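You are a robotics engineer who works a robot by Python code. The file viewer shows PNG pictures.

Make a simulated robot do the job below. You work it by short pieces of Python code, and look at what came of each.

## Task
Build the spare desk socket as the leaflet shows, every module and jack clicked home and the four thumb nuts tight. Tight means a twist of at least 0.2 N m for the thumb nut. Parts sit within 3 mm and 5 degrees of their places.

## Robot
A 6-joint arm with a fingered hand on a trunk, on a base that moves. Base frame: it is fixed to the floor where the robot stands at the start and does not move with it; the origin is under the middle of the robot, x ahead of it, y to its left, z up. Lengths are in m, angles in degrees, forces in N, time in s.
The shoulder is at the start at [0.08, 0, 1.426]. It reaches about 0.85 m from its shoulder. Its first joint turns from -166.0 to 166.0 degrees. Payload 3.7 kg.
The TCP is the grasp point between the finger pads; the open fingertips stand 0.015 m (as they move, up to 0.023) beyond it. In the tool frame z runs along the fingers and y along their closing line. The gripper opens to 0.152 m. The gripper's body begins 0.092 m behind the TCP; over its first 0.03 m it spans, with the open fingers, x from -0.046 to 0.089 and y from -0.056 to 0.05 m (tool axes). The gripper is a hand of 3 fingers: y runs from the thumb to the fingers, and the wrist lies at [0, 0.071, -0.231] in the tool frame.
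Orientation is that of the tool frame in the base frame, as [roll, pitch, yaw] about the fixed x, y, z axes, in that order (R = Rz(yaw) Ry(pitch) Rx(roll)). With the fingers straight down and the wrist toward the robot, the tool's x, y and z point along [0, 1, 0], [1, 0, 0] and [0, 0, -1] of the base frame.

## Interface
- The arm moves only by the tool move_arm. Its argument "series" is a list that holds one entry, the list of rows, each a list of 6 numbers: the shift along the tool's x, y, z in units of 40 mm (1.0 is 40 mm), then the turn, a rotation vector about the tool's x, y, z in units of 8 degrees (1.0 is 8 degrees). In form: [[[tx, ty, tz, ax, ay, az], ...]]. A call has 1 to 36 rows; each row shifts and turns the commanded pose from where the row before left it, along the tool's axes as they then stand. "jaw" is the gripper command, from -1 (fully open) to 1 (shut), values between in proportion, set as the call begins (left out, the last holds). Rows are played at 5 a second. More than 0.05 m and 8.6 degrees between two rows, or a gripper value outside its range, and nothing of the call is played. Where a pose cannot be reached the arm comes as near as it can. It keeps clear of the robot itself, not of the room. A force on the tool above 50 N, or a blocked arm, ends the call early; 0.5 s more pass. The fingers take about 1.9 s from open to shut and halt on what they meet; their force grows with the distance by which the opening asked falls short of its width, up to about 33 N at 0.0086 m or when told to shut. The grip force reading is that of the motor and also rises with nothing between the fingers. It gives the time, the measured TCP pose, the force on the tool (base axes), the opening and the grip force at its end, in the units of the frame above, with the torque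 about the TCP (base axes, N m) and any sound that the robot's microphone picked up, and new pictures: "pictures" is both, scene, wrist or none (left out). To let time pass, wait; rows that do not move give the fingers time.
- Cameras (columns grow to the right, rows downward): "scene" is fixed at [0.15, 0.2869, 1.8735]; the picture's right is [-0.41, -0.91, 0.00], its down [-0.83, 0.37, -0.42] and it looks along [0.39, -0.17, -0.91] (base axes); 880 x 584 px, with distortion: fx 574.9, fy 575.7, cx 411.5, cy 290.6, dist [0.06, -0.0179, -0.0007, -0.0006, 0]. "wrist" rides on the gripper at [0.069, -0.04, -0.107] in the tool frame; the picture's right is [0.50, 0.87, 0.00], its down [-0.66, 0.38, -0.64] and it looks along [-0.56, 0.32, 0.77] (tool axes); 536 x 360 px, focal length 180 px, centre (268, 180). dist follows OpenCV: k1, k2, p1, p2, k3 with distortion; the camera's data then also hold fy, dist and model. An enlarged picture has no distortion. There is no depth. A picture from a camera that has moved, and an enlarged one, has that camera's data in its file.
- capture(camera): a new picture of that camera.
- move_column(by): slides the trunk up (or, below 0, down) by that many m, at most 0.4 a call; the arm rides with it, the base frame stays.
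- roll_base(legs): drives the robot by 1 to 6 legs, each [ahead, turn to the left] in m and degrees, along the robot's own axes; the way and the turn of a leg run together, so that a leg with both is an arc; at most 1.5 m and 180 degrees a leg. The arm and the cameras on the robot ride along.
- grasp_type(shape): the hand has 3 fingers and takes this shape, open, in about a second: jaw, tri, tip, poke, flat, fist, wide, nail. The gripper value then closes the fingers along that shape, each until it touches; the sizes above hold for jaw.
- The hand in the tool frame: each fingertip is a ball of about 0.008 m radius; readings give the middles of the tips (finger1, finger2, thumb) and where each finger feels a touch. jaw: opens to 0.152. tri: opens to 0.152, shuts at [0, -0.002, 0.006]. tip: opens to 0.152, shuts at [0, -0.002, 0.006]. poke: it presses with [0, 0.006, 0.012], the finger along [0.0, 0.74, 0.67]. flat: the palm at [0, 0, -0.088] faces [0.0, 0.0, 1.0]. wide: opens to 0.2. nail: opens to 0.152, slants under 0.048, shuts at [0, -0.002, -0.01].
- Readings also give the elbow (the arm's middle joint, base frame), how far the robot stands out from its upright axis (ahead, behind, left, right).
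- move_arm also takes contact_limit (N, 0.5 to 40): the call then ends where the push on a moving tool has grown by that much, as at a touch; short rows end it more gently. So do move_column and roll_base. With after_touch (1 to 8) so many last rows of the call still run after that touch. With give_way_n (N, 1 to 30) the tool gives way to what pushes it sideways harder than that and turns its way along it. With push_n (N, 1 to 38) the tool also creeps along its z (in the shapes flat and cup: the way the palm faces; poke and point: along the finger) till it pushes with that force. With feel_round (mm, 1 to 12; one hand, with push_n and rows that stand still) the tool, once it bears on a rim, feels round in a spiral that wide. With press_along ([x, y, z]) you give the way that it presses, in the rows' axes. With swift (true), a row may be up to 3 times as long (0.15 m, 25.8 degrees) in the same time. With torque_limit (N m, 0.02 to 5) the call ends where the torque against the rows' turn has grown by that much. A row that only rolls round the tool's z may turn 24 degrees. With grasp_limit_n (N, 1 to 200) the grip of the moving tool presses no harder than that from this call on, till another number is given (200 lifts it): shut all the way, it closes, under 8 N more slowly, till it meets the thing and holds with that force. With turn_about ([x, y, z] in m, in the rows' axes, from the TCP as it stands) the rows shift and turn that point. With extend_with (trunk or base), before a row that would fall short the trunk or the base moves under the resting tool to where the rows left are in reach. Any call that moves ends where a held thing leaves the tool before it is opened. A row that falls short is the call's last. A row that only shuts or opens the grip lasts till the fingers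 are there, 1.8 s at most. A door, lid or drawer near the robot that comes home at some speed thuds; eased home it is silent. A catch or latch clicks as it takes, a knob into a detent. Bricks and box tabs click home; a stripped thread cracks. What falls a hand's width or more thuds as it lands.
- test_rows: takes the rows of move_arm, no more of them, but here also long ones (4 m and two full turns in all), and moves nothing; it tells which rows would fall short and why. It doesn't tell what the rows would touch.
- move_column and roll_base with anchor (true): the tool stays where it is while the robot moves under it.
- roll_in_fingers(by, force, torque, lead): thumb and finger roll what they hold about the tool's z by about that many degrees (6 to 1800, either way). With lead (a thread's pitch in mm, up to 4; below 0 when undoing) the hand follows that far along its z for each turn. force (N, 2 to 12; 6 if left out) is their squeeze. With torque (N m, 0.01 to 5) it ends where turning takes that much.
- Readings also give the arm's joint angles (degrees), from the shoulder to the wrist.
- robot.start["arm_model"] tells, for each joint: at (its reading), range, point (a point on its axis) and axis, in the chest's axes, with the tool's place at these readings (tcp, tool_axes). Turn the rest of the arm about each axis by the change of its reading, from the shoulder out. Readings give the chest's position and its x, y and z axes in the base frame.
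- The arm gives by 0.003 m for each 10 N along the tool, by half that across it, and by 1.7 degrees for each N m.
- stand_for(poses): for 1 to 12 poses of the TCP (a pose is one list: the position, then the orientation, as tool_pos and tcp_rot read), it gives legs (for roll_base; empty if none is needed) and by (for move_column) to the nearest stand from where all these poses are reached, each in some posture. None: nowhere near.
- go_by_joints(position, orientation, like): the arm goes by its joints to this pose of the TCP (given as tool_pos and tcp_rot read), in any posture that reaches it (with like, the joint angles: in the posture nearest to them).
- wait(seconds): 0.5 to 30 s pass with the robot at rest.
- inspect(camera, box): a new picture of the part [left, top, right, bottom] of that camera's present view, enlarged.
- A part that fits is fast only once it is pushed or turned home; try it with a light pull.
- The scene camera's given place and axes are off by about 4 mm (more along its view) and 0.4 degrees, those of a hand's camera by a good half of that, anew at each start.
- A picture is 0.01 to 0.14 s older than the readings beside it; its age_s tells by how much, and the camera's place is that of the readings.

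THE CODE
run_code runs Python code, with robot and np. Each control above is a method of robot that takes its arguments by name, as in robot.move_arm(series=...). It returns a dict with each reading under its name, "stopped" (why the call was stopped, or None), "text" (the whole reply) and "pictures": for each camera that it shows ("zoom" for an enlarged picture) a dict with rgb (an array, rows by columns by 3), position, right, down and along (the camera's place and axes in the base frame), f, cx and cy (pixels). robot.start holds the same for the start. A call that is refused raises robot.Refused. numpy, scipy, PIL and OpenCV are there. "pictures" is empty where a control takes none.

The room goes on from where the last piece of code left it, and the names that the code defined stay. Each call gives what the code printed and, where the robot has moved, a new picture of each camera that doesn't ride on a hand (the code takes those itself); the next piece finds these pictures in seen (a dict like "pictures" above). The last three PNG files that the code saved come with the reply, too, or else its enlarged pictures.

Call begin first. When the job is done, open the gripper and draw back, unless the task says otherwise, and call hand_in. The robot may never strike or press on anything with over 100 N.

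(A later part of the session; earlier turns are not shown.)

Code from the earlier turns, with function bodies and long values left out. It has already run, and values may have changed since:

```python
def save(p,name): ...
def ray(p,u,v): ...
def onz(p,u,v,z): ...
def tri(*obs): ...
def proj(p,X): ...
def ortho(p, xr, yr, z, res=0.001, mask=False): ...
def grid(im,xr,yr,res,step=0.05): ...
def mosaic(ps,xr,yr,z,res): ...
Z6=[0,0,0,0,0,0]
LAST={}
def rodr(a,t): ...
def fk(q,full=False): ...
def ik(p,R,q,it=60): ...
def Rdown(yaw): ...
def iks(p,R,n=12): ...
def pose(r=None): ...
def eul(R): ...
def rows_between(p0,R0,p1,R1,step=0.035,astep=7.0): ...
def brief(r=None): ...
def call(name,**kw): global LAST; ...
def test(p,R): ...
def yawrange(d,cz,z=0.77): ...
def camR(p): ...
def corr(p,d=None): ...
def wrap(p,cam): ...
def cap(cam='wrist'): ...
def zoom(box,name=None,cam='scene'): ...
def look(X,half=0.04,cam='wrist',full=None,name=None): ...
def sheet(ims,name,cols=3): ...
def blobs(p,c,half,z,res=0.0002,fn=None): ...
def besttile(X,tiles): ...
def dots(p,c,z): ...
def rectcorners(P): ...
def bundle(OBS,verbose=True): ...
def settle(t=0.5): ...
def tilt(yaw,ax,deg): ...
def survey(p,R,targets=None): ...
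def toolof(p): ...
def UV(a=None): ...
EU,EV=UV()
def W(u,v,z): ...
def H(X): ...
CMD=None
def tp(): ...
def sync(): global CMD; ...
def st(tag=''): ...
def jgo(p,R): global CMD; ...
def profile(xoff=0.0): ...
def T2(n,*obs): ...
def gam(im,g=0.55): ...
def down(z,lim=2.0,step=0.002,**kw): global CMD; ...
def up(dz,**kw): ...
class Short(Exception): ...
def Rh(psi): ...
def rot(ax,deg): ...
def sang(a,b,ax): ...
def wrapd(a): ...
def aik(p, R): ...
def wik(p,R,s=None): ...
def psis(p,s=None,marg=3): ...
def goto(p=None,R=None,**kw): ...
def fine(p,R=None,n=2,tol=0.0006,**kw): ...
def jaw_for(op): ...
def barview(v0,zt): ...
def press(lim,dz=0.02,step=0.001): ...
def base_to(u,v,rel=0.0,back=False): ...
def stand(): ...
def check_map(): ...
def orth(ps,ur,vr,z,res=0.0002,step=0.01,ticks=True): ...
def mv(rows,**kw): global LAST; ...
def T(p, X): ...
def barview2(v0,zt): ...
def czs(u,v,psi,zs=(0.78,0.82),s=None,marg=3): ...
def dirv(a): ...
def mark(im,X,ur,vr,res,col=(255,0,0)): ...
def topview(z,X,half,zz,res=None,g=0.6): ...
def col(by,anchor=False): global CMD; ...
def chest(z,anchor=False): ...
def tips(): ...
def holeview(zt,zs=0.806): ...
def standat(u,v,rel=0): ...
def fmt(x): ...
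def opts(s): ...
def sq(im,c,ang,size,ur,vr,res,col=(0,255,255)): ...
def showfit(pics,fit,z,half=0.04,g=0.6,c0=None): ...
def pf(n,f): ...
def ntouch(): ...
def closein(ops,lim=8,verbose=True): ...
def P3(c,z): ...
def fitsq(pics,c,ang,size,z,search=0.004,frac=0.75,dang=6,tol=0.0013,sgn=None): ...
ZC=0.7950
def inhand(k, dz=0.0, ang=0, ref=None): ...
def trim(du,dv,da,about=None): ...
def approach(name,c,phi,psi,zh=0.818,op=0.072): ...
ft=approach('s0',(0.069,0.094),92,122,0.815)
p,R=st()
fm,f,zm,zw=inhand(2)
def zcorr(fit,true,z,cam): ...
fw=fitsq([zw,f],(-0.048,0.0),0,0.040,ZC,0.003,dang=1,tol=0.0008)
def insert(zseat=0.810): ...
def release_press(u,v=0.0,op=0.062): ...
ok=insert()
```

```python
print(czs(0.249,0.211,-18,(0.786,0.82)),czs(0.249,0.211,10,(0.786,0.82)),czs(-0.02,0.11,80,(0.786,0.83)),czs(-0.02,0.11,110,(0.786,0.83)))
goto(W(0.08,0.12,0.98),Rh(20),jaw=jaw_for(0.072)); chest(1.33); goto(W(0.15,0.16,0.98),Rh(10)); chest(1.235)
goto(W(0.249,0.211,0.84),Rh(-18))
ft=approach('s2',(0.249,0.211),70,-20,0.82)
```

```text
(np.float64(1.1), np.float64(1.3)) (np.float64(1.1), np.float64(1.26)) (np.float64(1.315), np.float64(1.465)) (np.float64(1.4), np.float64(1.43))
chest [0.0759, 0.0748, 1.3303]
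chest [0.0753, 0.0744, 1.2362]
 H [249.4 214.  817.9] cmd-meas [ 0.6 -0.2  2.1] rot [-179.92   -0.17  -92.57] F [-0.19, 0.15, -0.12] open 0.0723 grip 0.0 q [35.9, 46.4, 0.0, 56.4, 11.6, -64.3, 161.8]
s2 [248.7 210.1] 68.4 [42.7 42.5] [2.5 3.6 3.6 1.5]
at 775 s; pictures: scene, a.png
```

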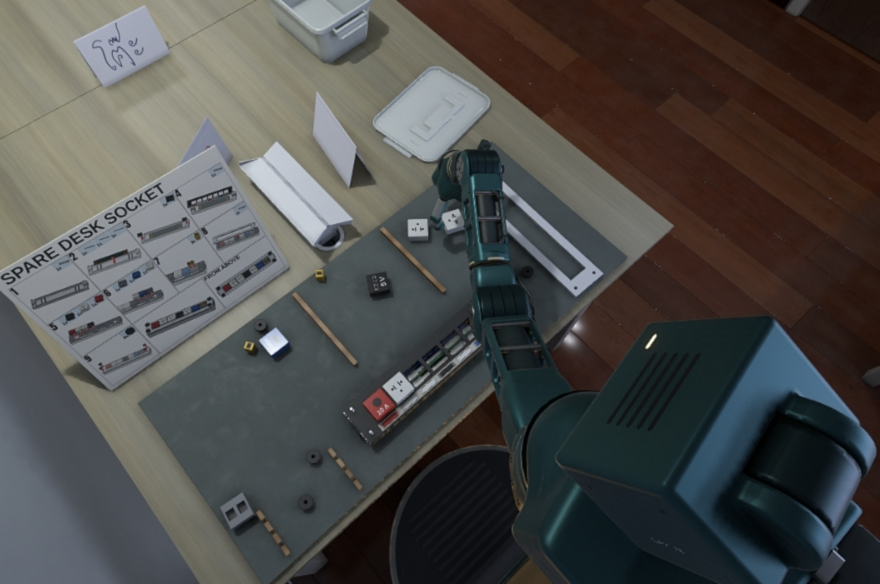

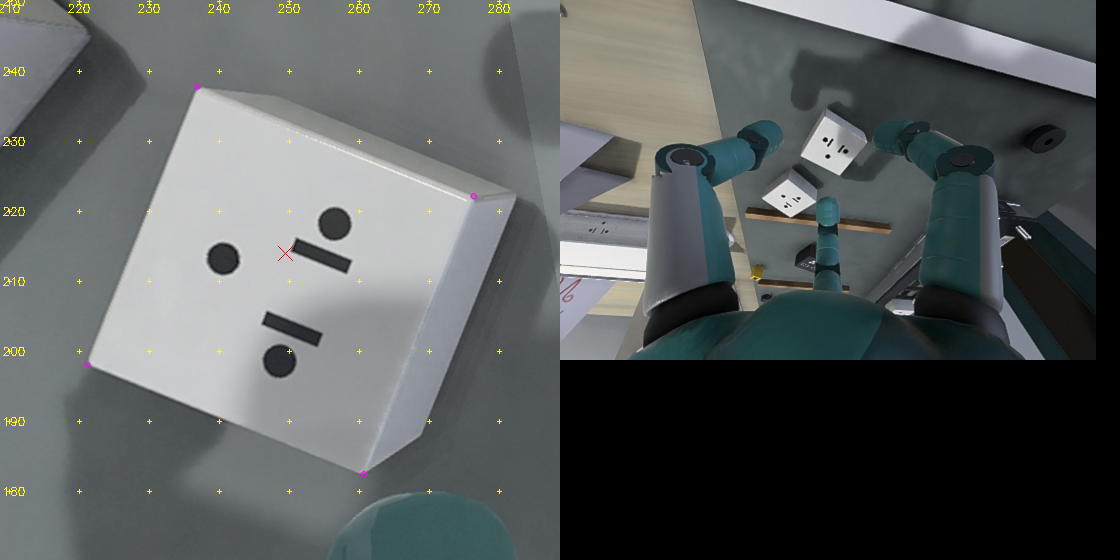

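```python
def pick(ft,d,ops=(0.054,0.049,0.045,0.041,0.037),zg=0.786,lift=0.045):
    # ft[1] is the direction of the single finger; d: -90 thumb, 30 finger1, 150 finger2
    sync()
    goto(P3(ft[0],CMD[0][2])+dirv(ft[1])*0.004,Rh(ft[1]+d))
    r=goto(np.r_[CMD[0][:2],zg],step=0.003,contact_limit=2); settle(); st()
    assert not r['stopped']
    closein(ops,verbose=False); assert ntouch()>=2 and LAST['grip_force']>4
    sync(); up(lift,step=0.008); tips()
def setdown(u,v,psi,op=0.072,zh=0.818):
    goto(W(u,v,0.796),Rh(psi),step=0.012,astep=4)
    r=down(0.780,1.5,0.0012); st()
    mv([Z6]*2,jaw=1,grasp_limit_n=2); mv([Z6]*3,jaw=jaw_for(op))
    goto(np.r_[CMD[0][:2],zh],step=0.008)
pick(ft,-90)
goto(W(0.17,0.15,0.835),Rh(10),step=0.02,astep=4); chest(1.37)
goto(W(-0.02,0.115,0.83),Rh(90),step=0.025,astep=5); tips()
setdown(-0.02,0.115,90)
ft=approach('s2',(-0.019,0.115),0,30,0.818)
```

```text
H [249.3 213.6 787.5] cmd-meas [ 0.8  0.2 -1.5] rot [179.73   0.51 -94.01] F [0.08, -0.05, -0.33] open 0.0723 grip 0.1 q [36.1, 46.4, 0.0, 49.6, 11.9, -57.8, 161.9]
  r [31.4 32.4 25.9] z [6.2 5.8 4.2] touch [1, 1, 1] open 0.0448 grip 8.3
  r [31.4 32.4 25.9] z [6.2 5.8 4.2] touch [1, 1, 1] open 0.0449 grip 7.6
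chest [0.075, 0.0742, 1.3669]
  r [31.4 32.4 26.1] z [6.2 5.8 5.3] touch [1, 1, 1] open 0.0443 grip 8.3
stop: stopped in row 10: the force on the tool changed by as much as was asked; the commanded pose now lies on the row's line, as far along as the tool got
 H [-20.6 114.7 786.6] cmd-meas [0. 0. 0.] rot [179.85  -0.07  17.66] F [0.37, 0.13, 0.69] open 0.0441 grip 7.9 q [19.3, 22.0, 0.0, 65.6, 37.8, -100.9, 72.7]
 H [-17.6 115.5 818.2] cmd-meas [ 1.6 -0.5 -0.2] rot [-179.86   -0.02  -42.74] F [0.0, -0.19, 0.08] open 0.0718 grip 0.1 q [18.1, 9.1, 0.0, 91.5, 30.3, -73.8, 129.6]
s2 [-18.4 116.5] -0.2 [42.9 42.9] [2.6 2.1 2.4 3.7]
at 807 s; pictures: scene, a.png
```

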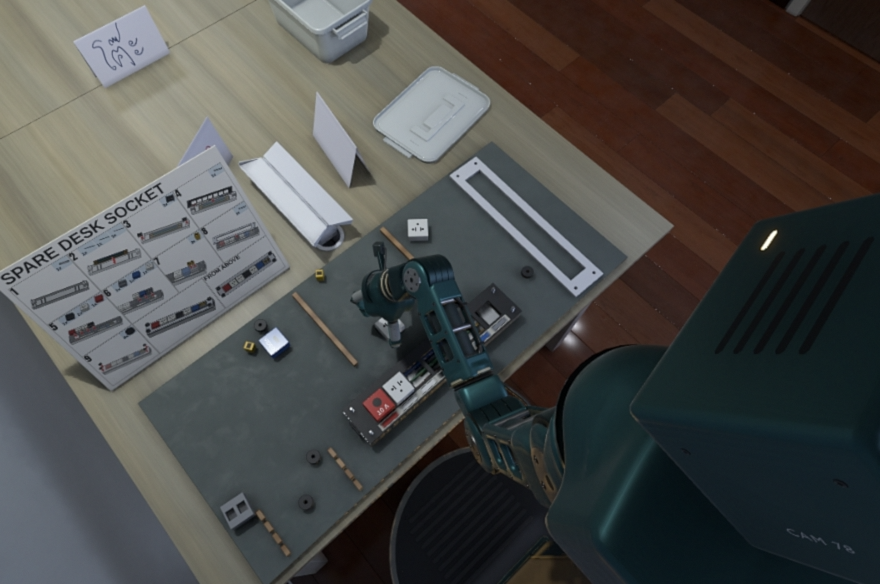

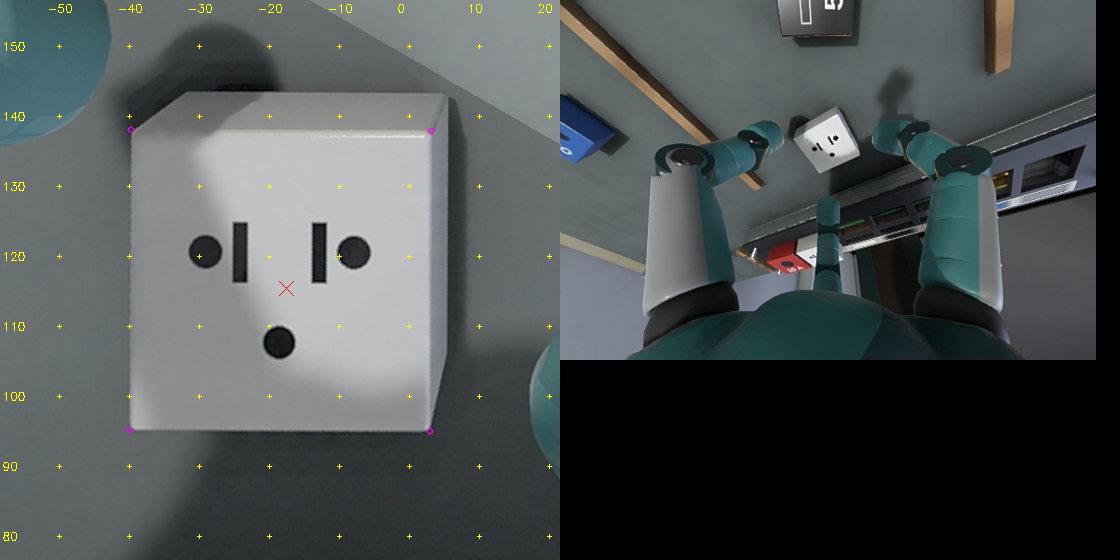

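```python
def hover(k,psi=30):
    uw=0.048*(k-4)+0.0005+0.003
    goto(np.r_[CMD[0][:2],0.85],step=0.015)
    goto(W(uw,0,0.85),Rh(psi),step=0.02,astep=4); tips()
    fine(W(uw,0,0.828),Rh(psi),step=0.008); p,R=st(); tips()
    fm,f,zm,zw=inhand(k); c,z=zcorr(fm,0.043,p[2],f['position']); print('corrected',(c*1e3).round(1),round(z*1e3,1))
    return fm,f,zm,zw
pick(ft,30)
fm,f,zm,zw=hover(3)
```

```text
H [-14.  116.9 787.4] cmd-meas [-0.4 -0.4 -1.4] rot [-179.8     0.09  -42.57] F [0.02, -0.34, -0.05] open 0.0718 grip 0.1 q [18.5, 9.4, 0.0, 84.1, 31.8, -68.1, 125.4]
  r [26.3 32.1 31.2] z [5.2 6.  6.4] touch [1, 1, 1] open 0.0451 grip 8.2
  r [24.9 32.1 31.2] z [4.4 6.  6.4] touch [1, 1, 1] open 0.0454 grip 7.9
  r [24.9 32.1 31.2] z [4.4 6.  6.4] touch [1, 1, 1] open 0.0462 grip 8.0
 H [-44.5  -0.1 827. ] cmd-meas [0. 0. 0.] rot [179.88  -0.3  -42.55] F [0.17, 0.49, -0.41] open 0.0458 grip 7.9 q [20.5, -10.3, 0.0, 115.2, 30.4, -78.7, 129.7]
  r [25.4 32.1 31.2] z [4.6 6.  6.4] touch [1, 1, 1] open 0.0458 grip 7.9
module [-46.9   0.4] -0.8 [42.4 42.9] [2.1 1.8 2.  2.9]
tcp [-44.5  -0.1 827. ] cam [ -4.9  68.3 933.6]
corrected [-47.3  -0.1] 826.1
at 825 s; pictures: scene, a.png
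```

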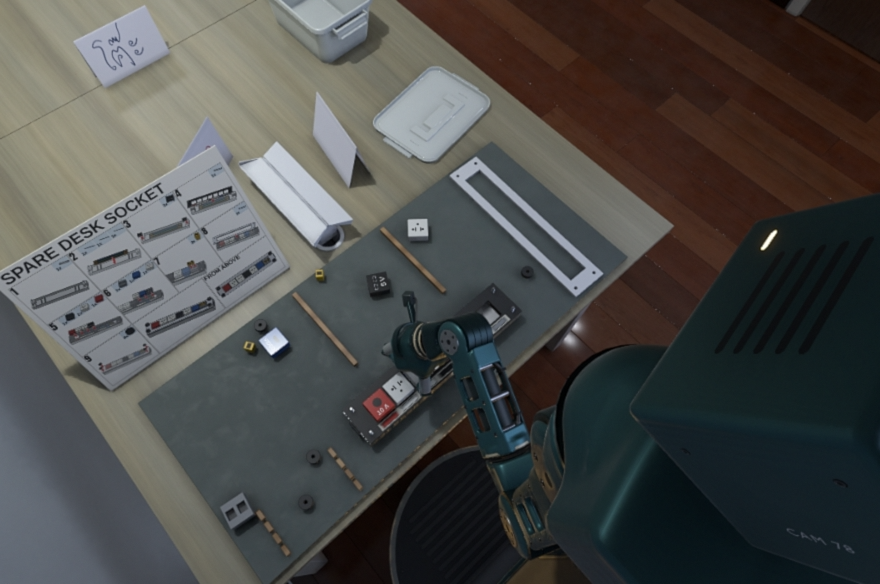

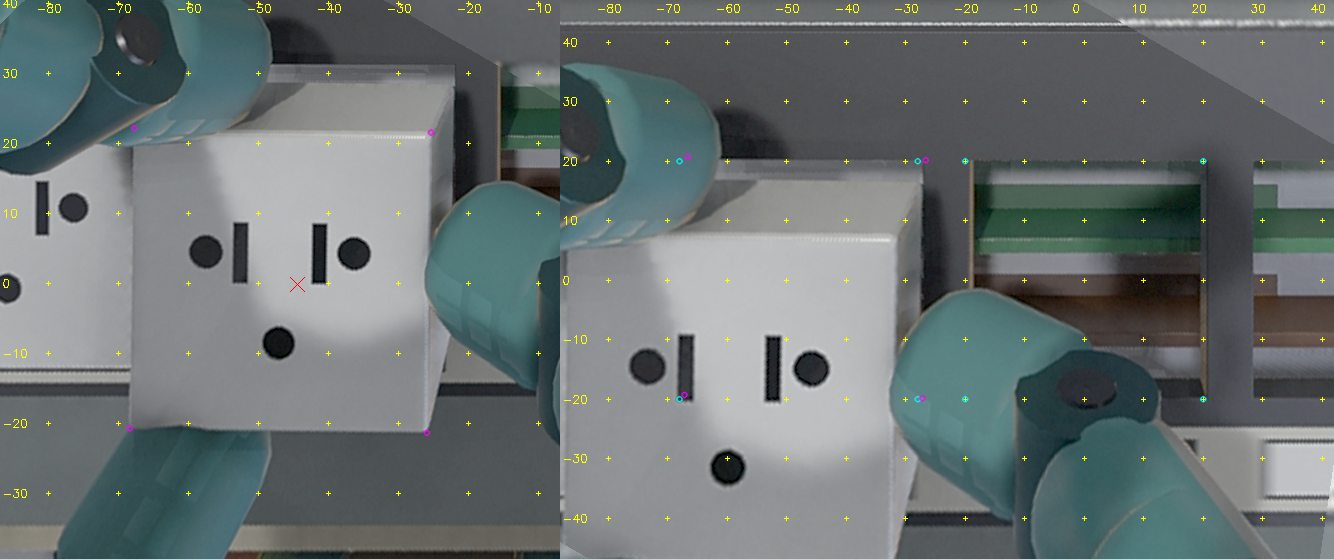

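```python
trim(0.1,0.4,0.8)
ok=insert(); print(ok); assert ok
release_press(-0.0473)
goto(W(0.0,0.15,0.95),Rh(60),jaw=jaw_for(0.072)); chest(1.295)
goto(W(0.026,0.205,0.84),Rh(80))
ft=approach('black',(0.026,0.205),60,90,0.818)
```

```text
>> heard: snap
stop: stopped in row 20: the force on the tool changed by as much as was asked; the commanded pose now lies on the row's line, as far along as the tool got
 H [-43.4   1.5 814.2] cmd-meas [0. 0. 0.] rot [179.86  -0.19 -41.76] F [-0.27, -0.11, 0.97] open 0.0455 grip 8.0 q [20.6, -10.4, 0.0, 112.5, 31.1, -76.8, 127.5]
  r [25.9 32.1 31.2] z [5.5 6.  6.4] touch [1, 1, 1] open 0.0455 grip 8.0
True
  r [37.8 39.7 39.1] z [6.2 6.3 6.3] touch [0, 0, 0] open 0.0611 grip 0.1
press 12 [-47.2   0.9 829. ] [-0.33, 0.33, 9.58] [[0.0076, 0.007, 0.0151], [-0.0093, 0.0035, 0.015], [-0.0035, -0.0133, 0.015]] None
chest [0.0759, 0.0754, 1.297]
 H [ 25.5 207.6 818.1] cmd-meas [ 2.   0.  -0.1] rot [179.76   0.33  17.4 ] F [-0.02, 0.2, -0.06] open 0.0715 grip 0.1 q [20.6, 43.9, 0.0, 48.3, 38.1, -105.3, 74.9]
black [ 24.4 202.7] 61.0 [43.1 42.7] [2.1 1.4 2.7 3.4]
at 847 s; pictures: scene, a.png
```

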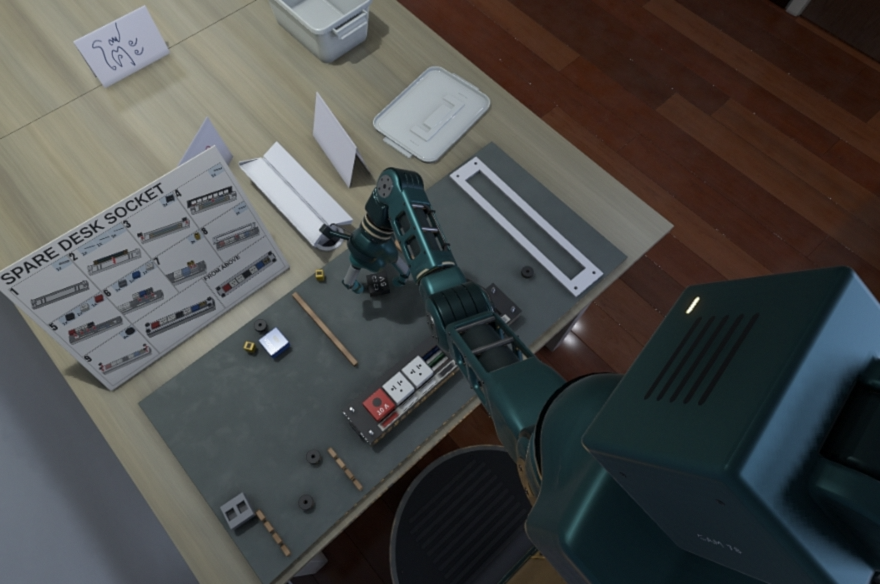

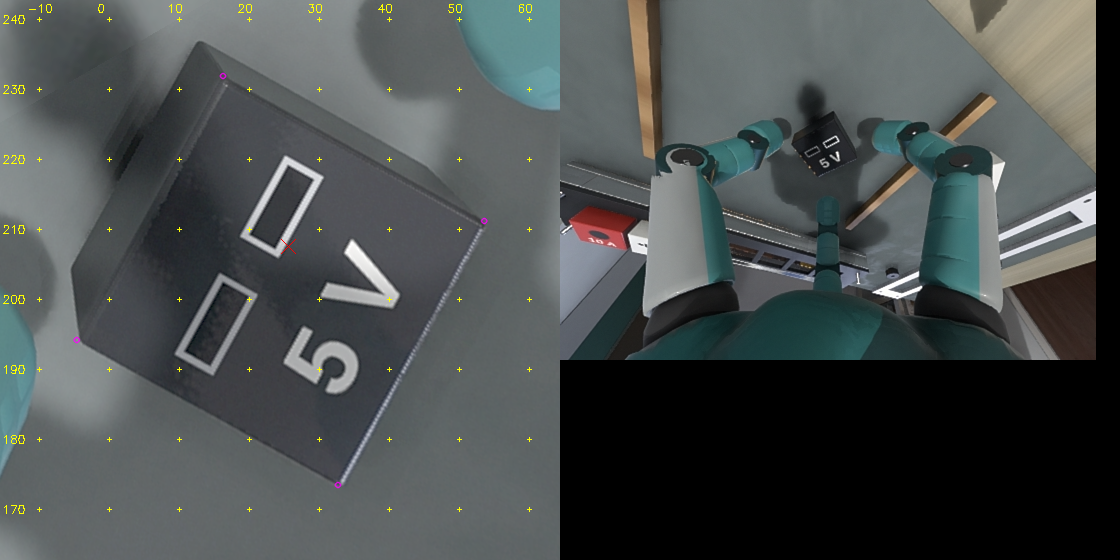

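```python
pick(ft,30,lift=0.035)
col(0.03)
goto(W(0.02,0.13,0.852),Rh(55),step=0.02,astep=4)
fm,f,zm,zw=hover(4)
```

```text
H [ 27.1 207.2 786.7] cmd-meas [-0.7 -1.  -0.7] rot [180.    -0.34  18.72] F [0.04, -0.05, -0.49] open 0.0715 grip 0.0 q [20.9, 45.3, 0.0, 38.4, 37.0, -99.2, 68.0]
  r [25.2 30.9 30.8] z [4.7 6.  6.5] touch [1, 1, 1] open 0.0464 grip 8.3
  r [25.3 30.9 30.8] z [3.8 6.  6.5] touch [1, 1, 1] open 0.0464 grip 7.8
chest [0.0752, 0.0747, 1.325]
  r [26.  30.9 30.8] z [3.6 6.  6.5] touch [1, 1, 1] open 0.0465 grip 8.2
 H [  7.2  -0.3 828.2] cmd-meas [0. 0. 0.] rot [-179.7     0.02  -42.82] F [-0.16, 0.42, -0.41] open 0.0465 grip 8.1 q [31.4, -5.2, 0.0, 119.8, 34.8, -92.3, 126.6]
  r [25.4 30.9 30.8] z [4.5 6.  6.5] touch [1, 1, 1] open 0.0465 grip 8.1
module [ 4.1 -0. ] -0.4 [42.1 42.4] [3.5 3.2 4.1 2.8]
tcp [  7.2  -0.3 828.2] cam [ 48.1  67.5 934.7]
corrected [ 3.3 -1.2] 826.3
at 869 s; pictures: scene, a.png
```

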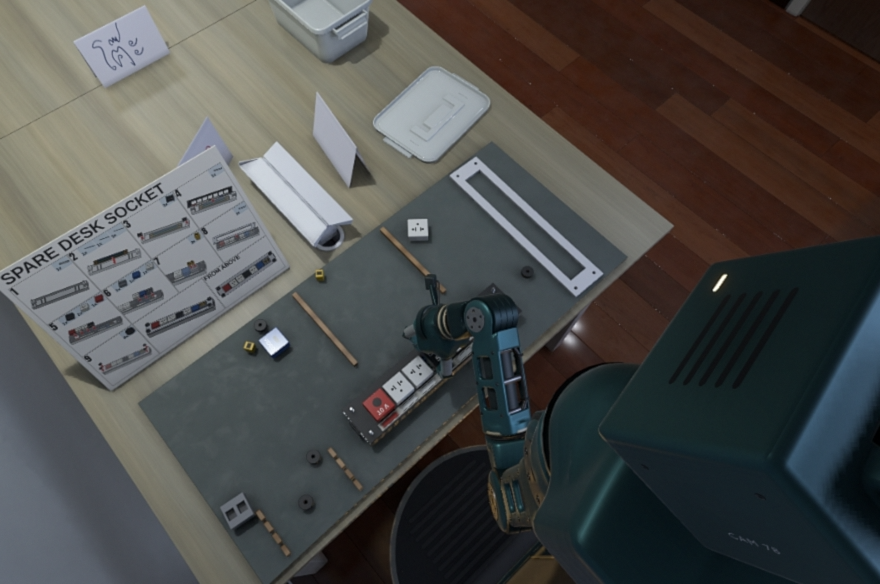

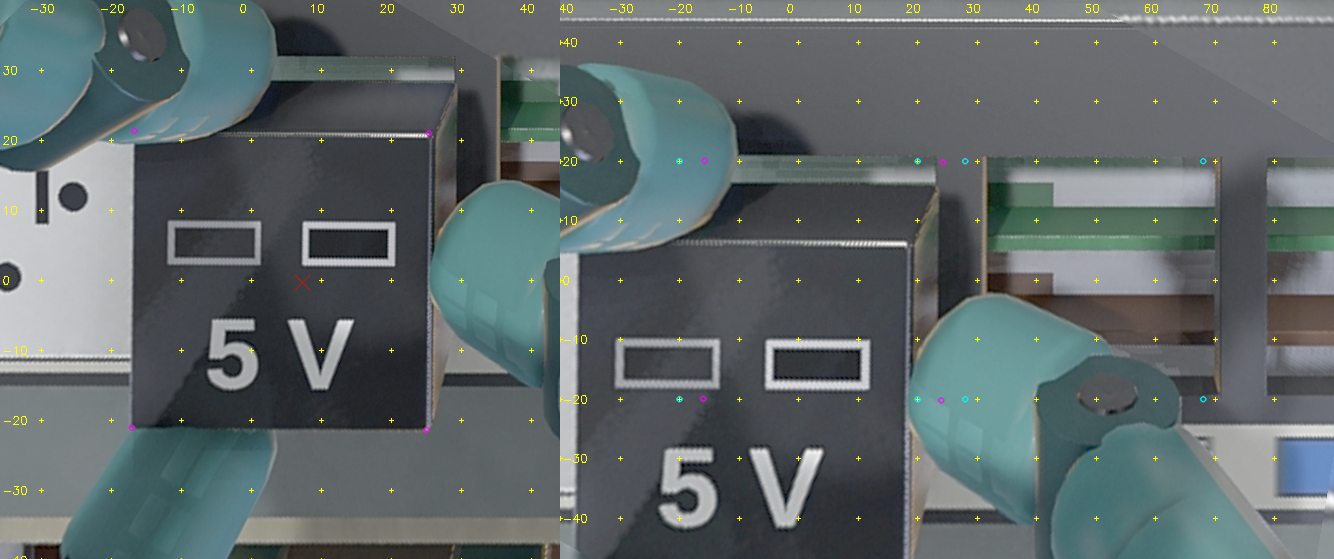

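```python
trim(-0.3,1.8,0.4)
ok=insert(); print(ok); assert ok
release_press(0.001)
print(czs(0.02,0.115,-140,(0.786,0.83)),czs(0.02,0.115,100,(0.786,0.83)))
goto(W(0.06,0.12,0.97),Rh(15),jaw=jaw_for(0.072))
jgo(W(0.12,0.17,0.97),Rh(-60)); settle(); sync(); chest(1.24)
goto(W(0.178,0.250,0.84),Rh(-67))
ft=approach('s1',(0.178,0.250),143,-67,0.818)
```

```text
stop: stopped in row 17: the force on the tool changed by as much as was asked; the commanded pose now lies on the row's line, as far along as the tool got
 H [  5.7   2.1 818.8] cmd-meas [0. 0. 0.] rot [-179.7     0.03  -42.31] F [-1.21, 1.15, 0.68] open 0.0463 grip 8.0 q [31.3, -5.3, 0.0, 117.6, 35.0, -90.7, 125.1]
  r [25.7 30.9 30.8] z [5.6 6.  6.5] touch [1, 1, 1] open 0.0463 grip 8.0
False
Traceback (most recent call last):
  File "code105", line 3, in <module>
    ok=insert(); print(ok); assert ok
                                   ^^
AssertionError
at 874 s; pictures: scene
```

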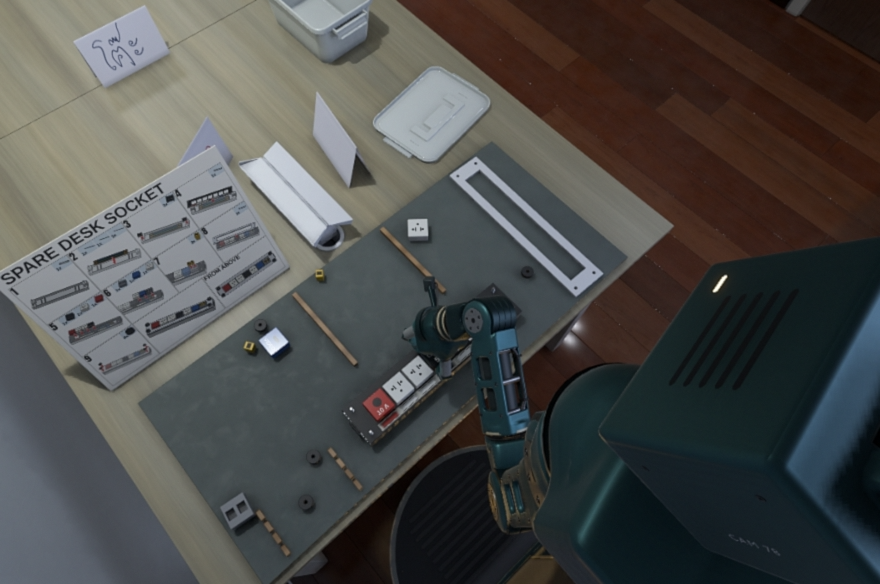

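```python
settle(2); print(np.array(LAST['mean force'])@EU,np.array(LAST['mean force'])@EV,LAST['mean force'])
fm,f,zm,zw=inhand(4,dz=-0.0015); print(zcorr(fm,0.043,CMD[0][2]-0.0015,f['position']))
```

```text
-1.734440288805468 -1.5517141761833606 [-2.0, 1.19, 0.81]
module [1.5 0.6] -0.2 [43.2 44.2] [3.6 3.4 2.6 2. ]
tcp [  5.7   2.2 818.9] cam [ 46.   70.3 925.4]
(array([0.00222746, 0.00171272]), np.float64(0.819058794474322))
at 876 s; pictures: scene, a.png
```

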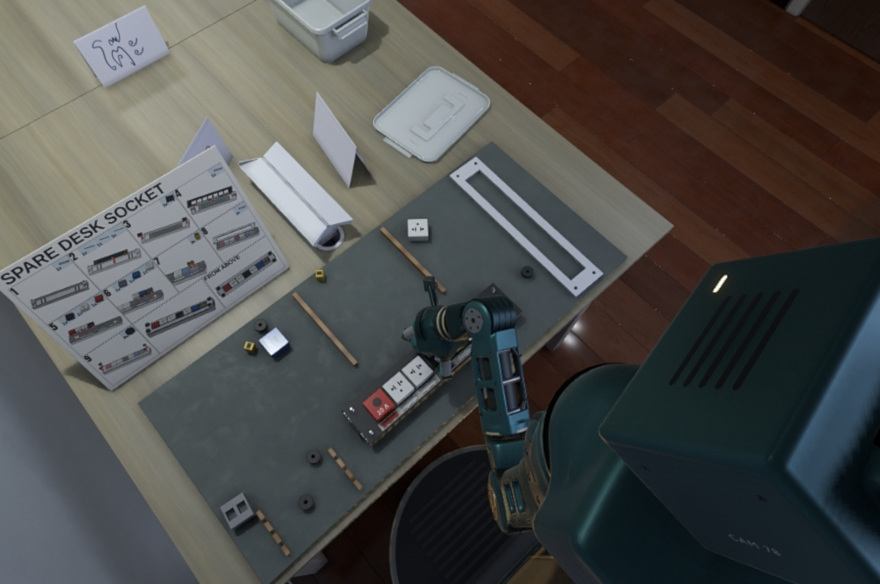

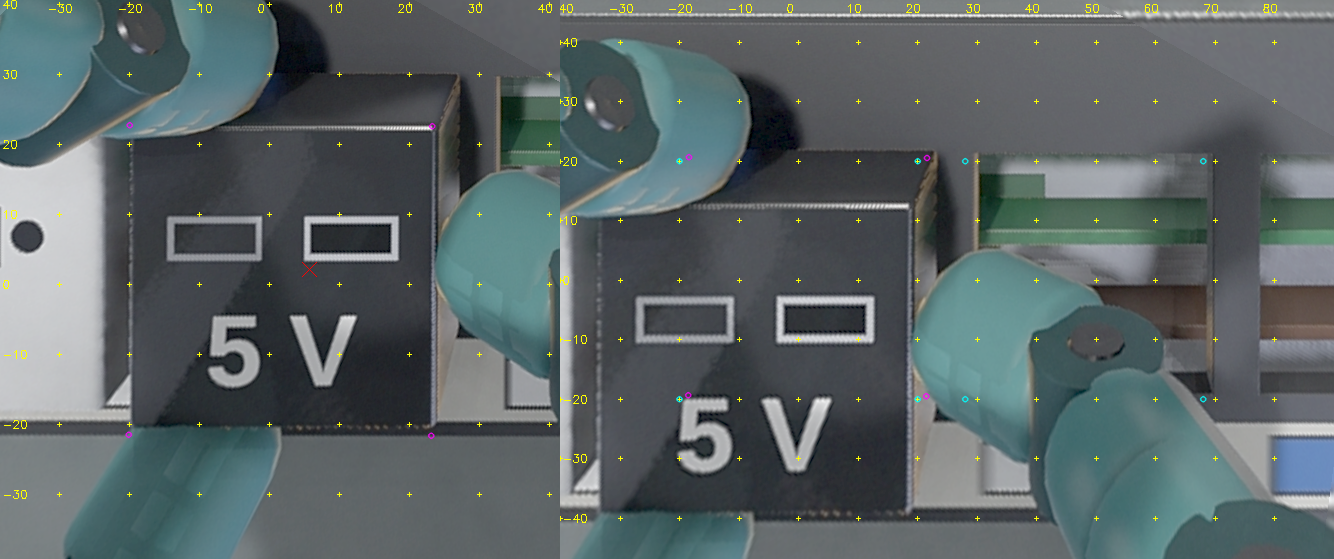

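```python
trim(-0.6,-0.6,0)
ok=insert(); print(ok); assert ok
release_press(0.001)
print(czs(0.02,0.115,-140,(0.786,0.83)),czs(0.02,0.115,100,(0.786,0.83)))
goto(W(0.06,0.12,0.97),Rh(15),jaw=jaw_for(0.072))
jgo(W(0.12,0.17,0.97),Rh(-60)); settle(); sync(); chest(1.24)
goto(W(0.178,0.250,0.84),Rh(-67))
ft=approach('s1',(0.178,0.250),143,-67,0.818)
```

```text
>> heard: snap
stop: stopped in row 9: the force on the tool changed by as much as was asked; the commanded pose now lies on the row's line, as far along as the tool got
 H [  4.6   1.1 814.3] cmd-meas [0. 0. 0.] rot [-179.76    0.11  -42.21] F [-1.33, 0.88, 1.21] open 0.0464 grip 8.0 q [31.2, -5.6, 0.0, 117.0, 34.9, -89.9, 124.6]
  r [25.3 30.9 30.8] z [5.8 6.  6.5] touch [1, 1, 1] open 0.0464 grip 8.0
True
  r [37.9 39.4 39.5] z [5.9 7.1 5.5] touch [0, 0, 0] open 0.061 grip 0.0
stop: stopped in row 18: the force on the tool changed by as much as was asked; the commanded pose now lies on the row's line, as far along as the tool got
press 12 [  1.4  -1.  829.8] [0.16, -0.25, 2.32] [[0.0086, 0.0078, 0.0159], [-0.0067, 0.0082, 0.0167], None] None
(np.float64(1.395), np.float64(1.415)) (np.float64(1.385), np.float64(1.425))
chest [0.0741, 0.0747, 1.2404]
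 H [174.2 251.7 817.1] cmd-meas [1.4 0.1 0.9] rot [ 179.79   -0.01 -139.29] F [0.4, -0.86, 0.05] open 0.0724 grip 0.0 q [21.4, 48.8, 0.0, 50.4, -28.5, -70.8, -132.9]
s1 [175.4 247.1] 140.2 [41.7 43.1] [3.9 2.9 1.7 3.2]
at 904 s; pictures: scene, a.png
```

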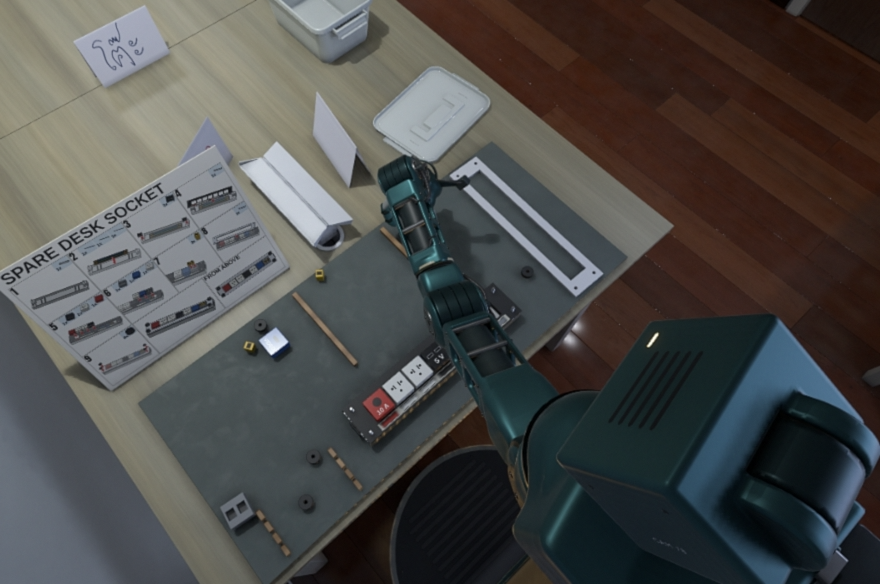

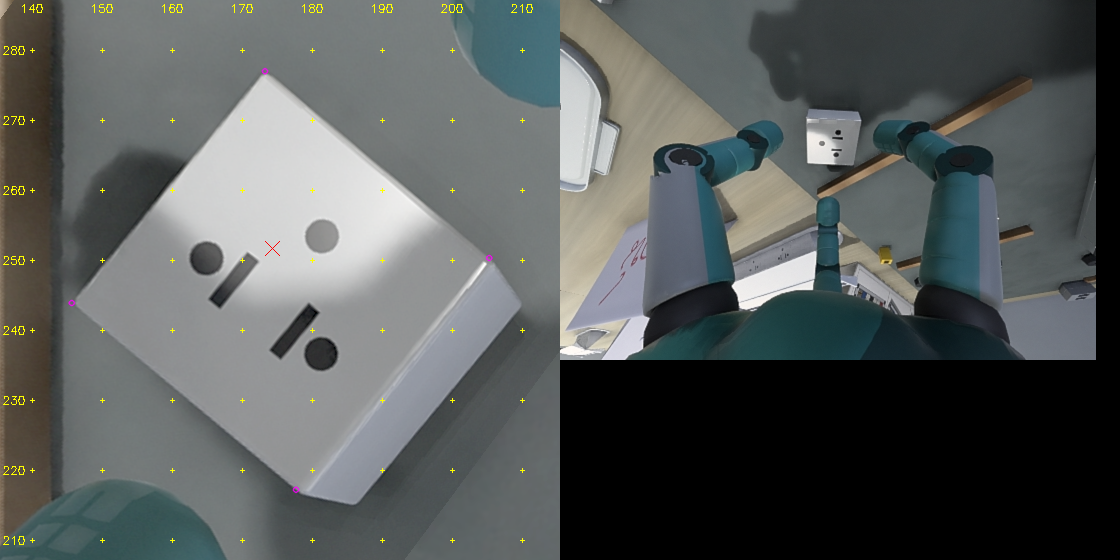

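```python
pick(ft,150)
goto(W(0.09,0.17,0.835),Rh(-90),step=0.02,astep=4); chest(1.33)
goto(W(0.02,0.115,0.86),Rh(-100),step=0.02,astep=4); chest(1.405)
goto(W(0.02,0.115,0.825),Rh(-135),step=0.02,astep=4); tips()
setdown(0.02,0.115,-140)
goto(W(0.02,0.115,0.92),Rh(-70))
jgo(W(0.02,0.115,0.92),Rh(45)); settle(); sync()
goto(W(0.02,0.115,0.84),Rh(90))
ft=approach('s1',(0.019,0.112),70,100,0.818)
```

```text
H [173.6 251.1 786. ] cmd-meas [-1.2 -1.4  0. ] rot [ 179.83    0.12 -142.48] F [-0.15, 0.02, 0.17] open 0.0724 grip 0.0 q [21.1, 49.7, 0.0, 41.9, -31.5, -66.0, -125.5]
  r [31.1 26.2 32.4] z [6.2 4.1 5.9] touch [1, 1, 1] open 0.0473 grip 8.9
  r [31.1 25.6 32.4] z [6.2 5.6 5.9] touch [1, 1, 1] open 0.0469 grip 7.9
chest [0.075, 0.0759, 1.3295]
chest [0.0751, 0.0748, 1.4041]
  r [31.2 26.7 32.4] z [5.3 5.1 5.9] touch [1, 1, 1] open 0.0473 grip 7.9
stop: stopped in row 11: the force on the tool changed by as much as was asked; the commanded pose now lies on the row's line, as far along as the tool got
 H [ 21.3 113.  786. ] cmd-meas [0. 0. 0.] rot [-179.91    0.19  147.58] F [0.31, 0.23, 0.45] open 0.0473 grip 7.6 q [8.1, 33.9, 0.0, 35.8, -29.4, -97.5, -45.4]
 H [ 19.3 114.8 817.8] cmd-meas [0.7 0.  0.2] rot [-179.99   -0.05   27.27] F [-0.18, -0.21, -0.05] open 0.0713 grip 0.0 q [23.7, 28.1, 0.0, 53.8, 33.4, -104.5, 57.7]
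s1 [ 19.6 111.6] 70.2 [43.3 43.3] [2.5 2.3 4.3 4. ]
at 947 s; pictures: scene, a.png
```

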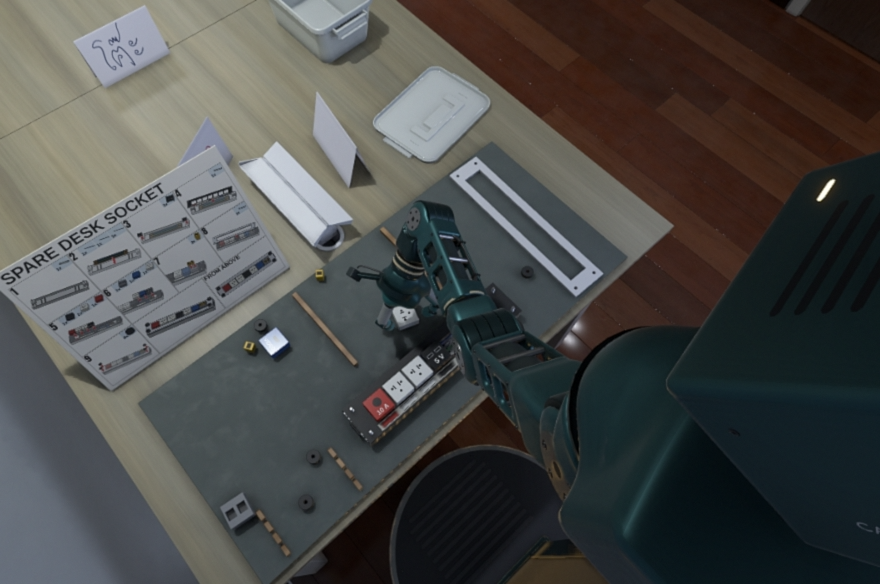

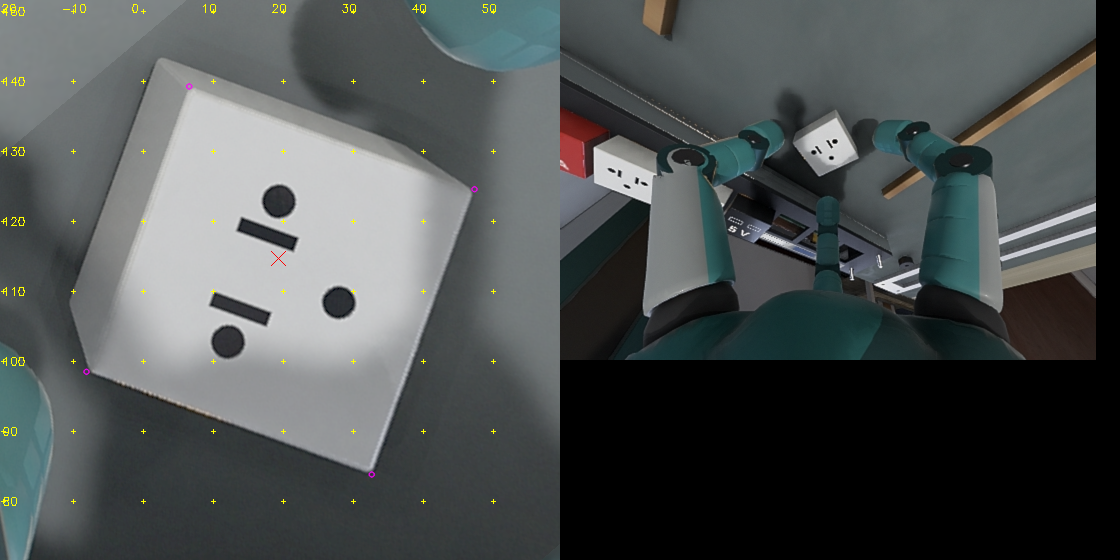

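```python
pick(ft,30,lift=0.04)
goto(W(0.035,0.09,0.85),Rh(55),step=0.02,astep=4)
fm,f,zm,zw=hover(5)
```

```text
H [ 21.2 114.7 787.5] cmd-meas [-0.3  0.7 -1.5] rot [-179.96   -0.08   27.72] F [0.11, 0.28, 0.18] open 0.0713 grip 0.1 q [23.9, 32.3, 0.0, 38.9, 32.1, -95.9, 51.3]
  r [23.3 31.3 30.8] z [4.6 6.  7. ] touch [1, 1, 1] open 0.0458 grip 8.3
  r [23.3 31.3 30.8] z [4.6 6.  7. ] touch [1, 1, 1] open 0.0462 grip 7.2
  r [23.3 31.8 30.8] z [4.6 6.2 7. ] touch [1, 1, 1] open 0.0467 grip 7.7
 H [ 52.2   0.7 829.6] cmd-meas [0. 0. 0.] rot [-179.76    0.05  -42.68] F [-0.56, 0.05, -0.66] open 0.0467 grip 7.7 q [39.1, -2.4, 0.0, 99.5, 37.7, -82.7, 110.2]
  r [24.8 32.5 30.8] z [3.9 6.1 7. ] touch [1, 1, 1] open 0.0467 grip 7.7
module [48.5  0.9] -0.8 [42.7 43.1] [2.4 1.9 4.  2.9]
tcp [ 52.2   0.7 829.6] cam [ 92.9  68.7 936. ]
corrected [48.4  0.8] 829.4
at 967 s; pictures: scene, a.png
```

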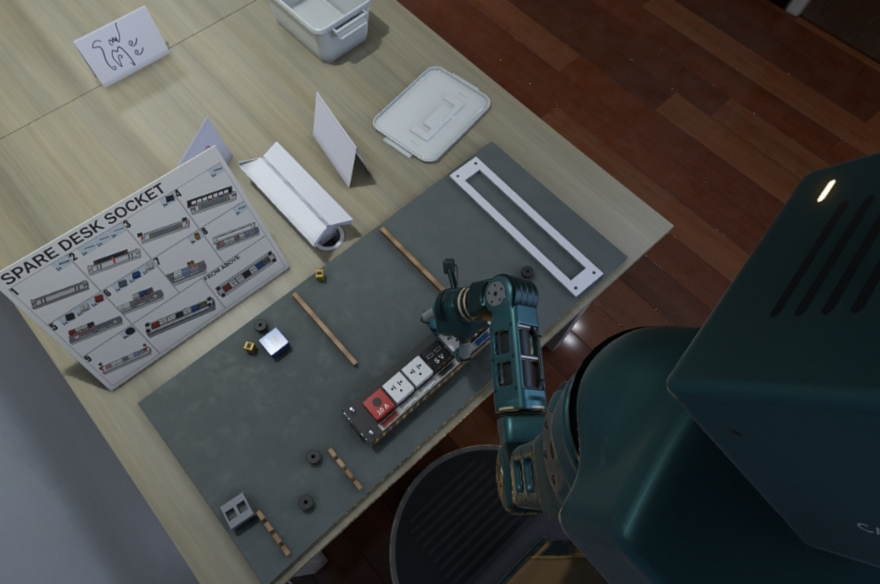

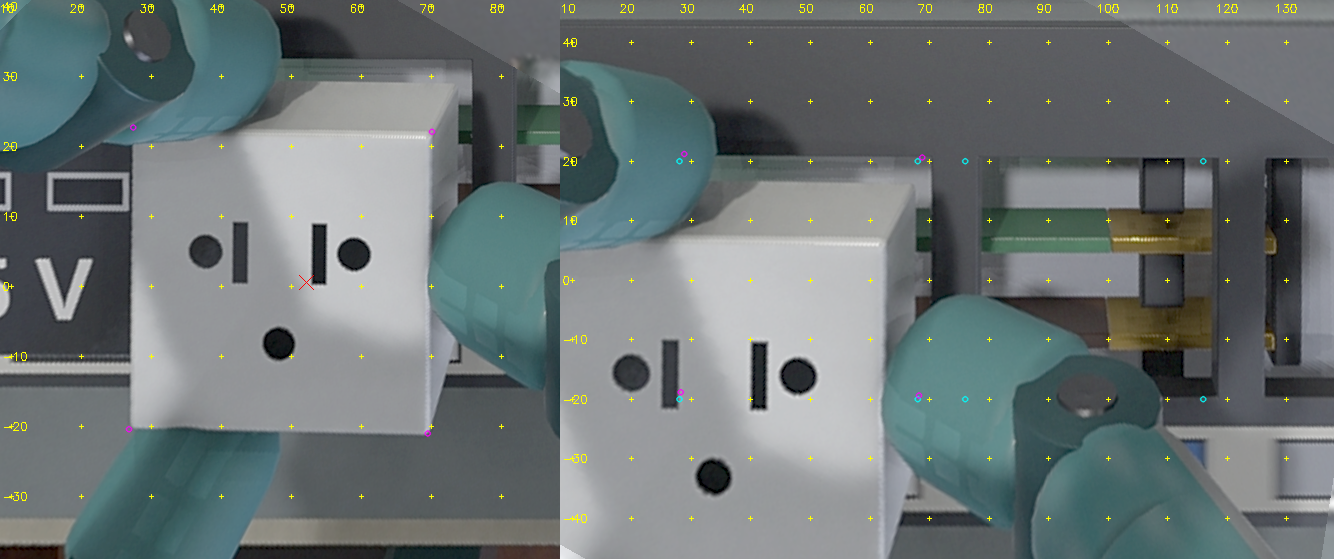

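```python
def insert2():
    for i in range(3):
        if insert(): return True
        settle(1.5);F=np.array(LAST['mean force']);d=np.array([F@EU,F@EV]);print('force uv',d)
        if np.linalg.norm(d)<0.8: return False
        d=d/np.abs(d).max()*0.6;trim(d[0],d[1],0)
    return False
trim(2.0,0.2,0.8)
ok=insert2(); print(ok); assert ok
release_press(0.049)
goto(W(-0.12,0.17,0.96),Rh(40),jaw=jaw_for(0.068)); chest(1.34)
goto(W(-0.216,0.245,0.84),Rh(32))
ft=approach('blue',(-0.216,0.245),0,30,0.818,0.068)
```

```text
>> heard: snap
stop: stopped in row 22: the force on the tool changed by as much as was asked; the commanded pose now lies on the row's line, as far along as the tool got
 H [ 52.    1.1 813.8] cmd-meas [0. 0. 0.] rot [-179.76    0.17  -41.89] F [-1.34, 0.49, 1.68] open 0.0467 grip 8.2 q [39.4, -1.9, 0.0, 95.7, 38.2, -80.8, 107.4]
  r [23.9 32.8 30.8] z [4.  5.8 7. ] touch [1, 1, 1] open 0.0467 grip 8.2
True
  r [39.1 39.5 38.6] z [5.6 6.1 6.4] touch [0, 0, 0] open 0.062 grip 0.1
stop: stopped in row 18: the force on the tool changed by as much as was asked; the commanded pose now lies on the row's line, as far along as the tool got
press 12 [ 50.7  -0.4 828.9] [0.01, 0.31, 1.76] [[0.0064, 0.0084, 0.0151], None, [-0.0004, -0.0139, 0.0151]] None
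chest [0.0761, 0.0757, 1.3423]
 H [-211.7  246.3  817.2] cmd-meas [-1.3 -1.3  0.8] rot [-179.94    0.03  -42.17] F [0.02, 0.27, 0.07] open 0.067 grip 0.0 q [-10.6, 31.7, 0.0, 60.9, 15.9, -55.3, 154.9]
blue [-212.9  240.6] 0.2 [42.8 42.7] [1.9 1.9 2.8 2. ]
at 992 s; pictures: scene, a.png
```

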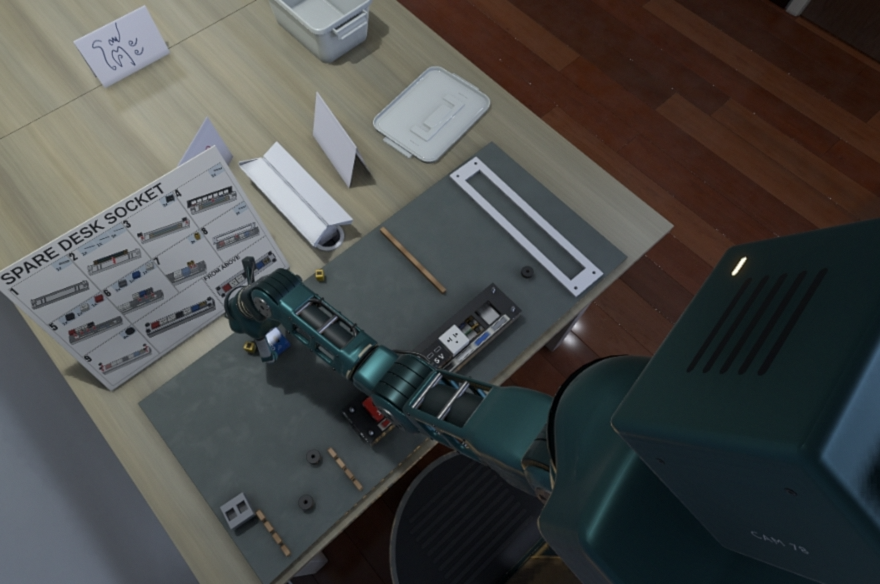

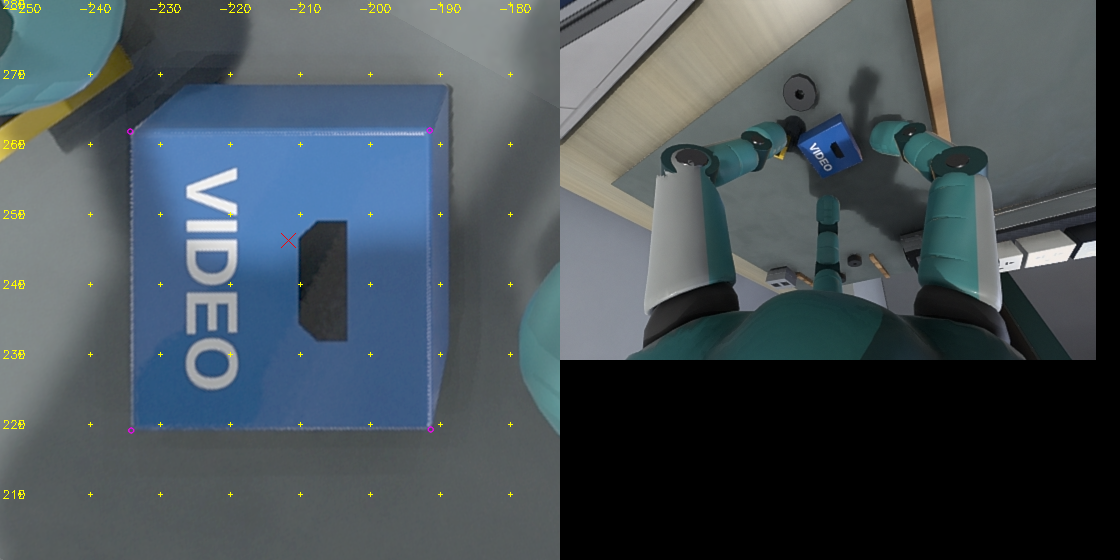

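```python
pick(ft,30)
goto(W(-0.12,0.17,0.835),Rh(55),step=0.02,astep=4); chest(1.41)
goto(W(-0.02,0.115,0.83),Rh(105),step=0.025,astep=5); tips()
setdown(-0.02,0.115,110)
ft=approach('blue',(-0.0205,0.112),-10,20,0.818)
```

```text
H [-211.   240.2  784.7] cmd-meas [2.2 0.4 1.3] rot [-179.83    0.05  -42.21] F [0.31, 0.0, 0.18] open 0.067 grip 0.0 q [-10.6, 31.3, 0.0, 54.6, 17.4, -49.0, 152.5]
  r [26.9 31.1 32.2] z [4.3 5.9 5.8] touch [1, 1, 1] open 0.0464 grip 8.1
  r [26.9 31.1 32.2] z [4.3 5.9 5.8] touch [1, 1, 1] open 0.047 grip 8.1
chest [0.0759, 0.0761, 1.4076]
  r [26.9 31.1 30.7] z [4.3 5.9 5.5] touch [1, 1, 1] open 0.0468 grip 8.0
stop: stopped in row 12: the force on the tool changed by as much as was asked; the commanded pose now lies on the row's line, as far along as the tool got
 H [-20.1 114.1 785.2] cmd-meas [0. 0. 0.] rot [179.82   0.32  37.  ] F [0.35, -0.43, 0.38] open 0.0471 grip 7.9 q [17.8, 31.0, 0.0, 40.2, 30.4, -97.4, 48.8]
 H [-17.6 113.6 818.1] cmd-meas [ 0.  -2.1 -0.1] rot [-179.46   -0.2   -52.29] F [0.06, 0.14, 0.09] open 0.0711 grip 0.1 q [16.7, 7.0, 0.0, 85.2, 26.8, -60.9, 135.6]
blue [-20.2 114.7] -10.6 [42.4 41.8] [2.8 2.3 2.1 2.3]
at 1022 s; pictures: scene, a.png
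```

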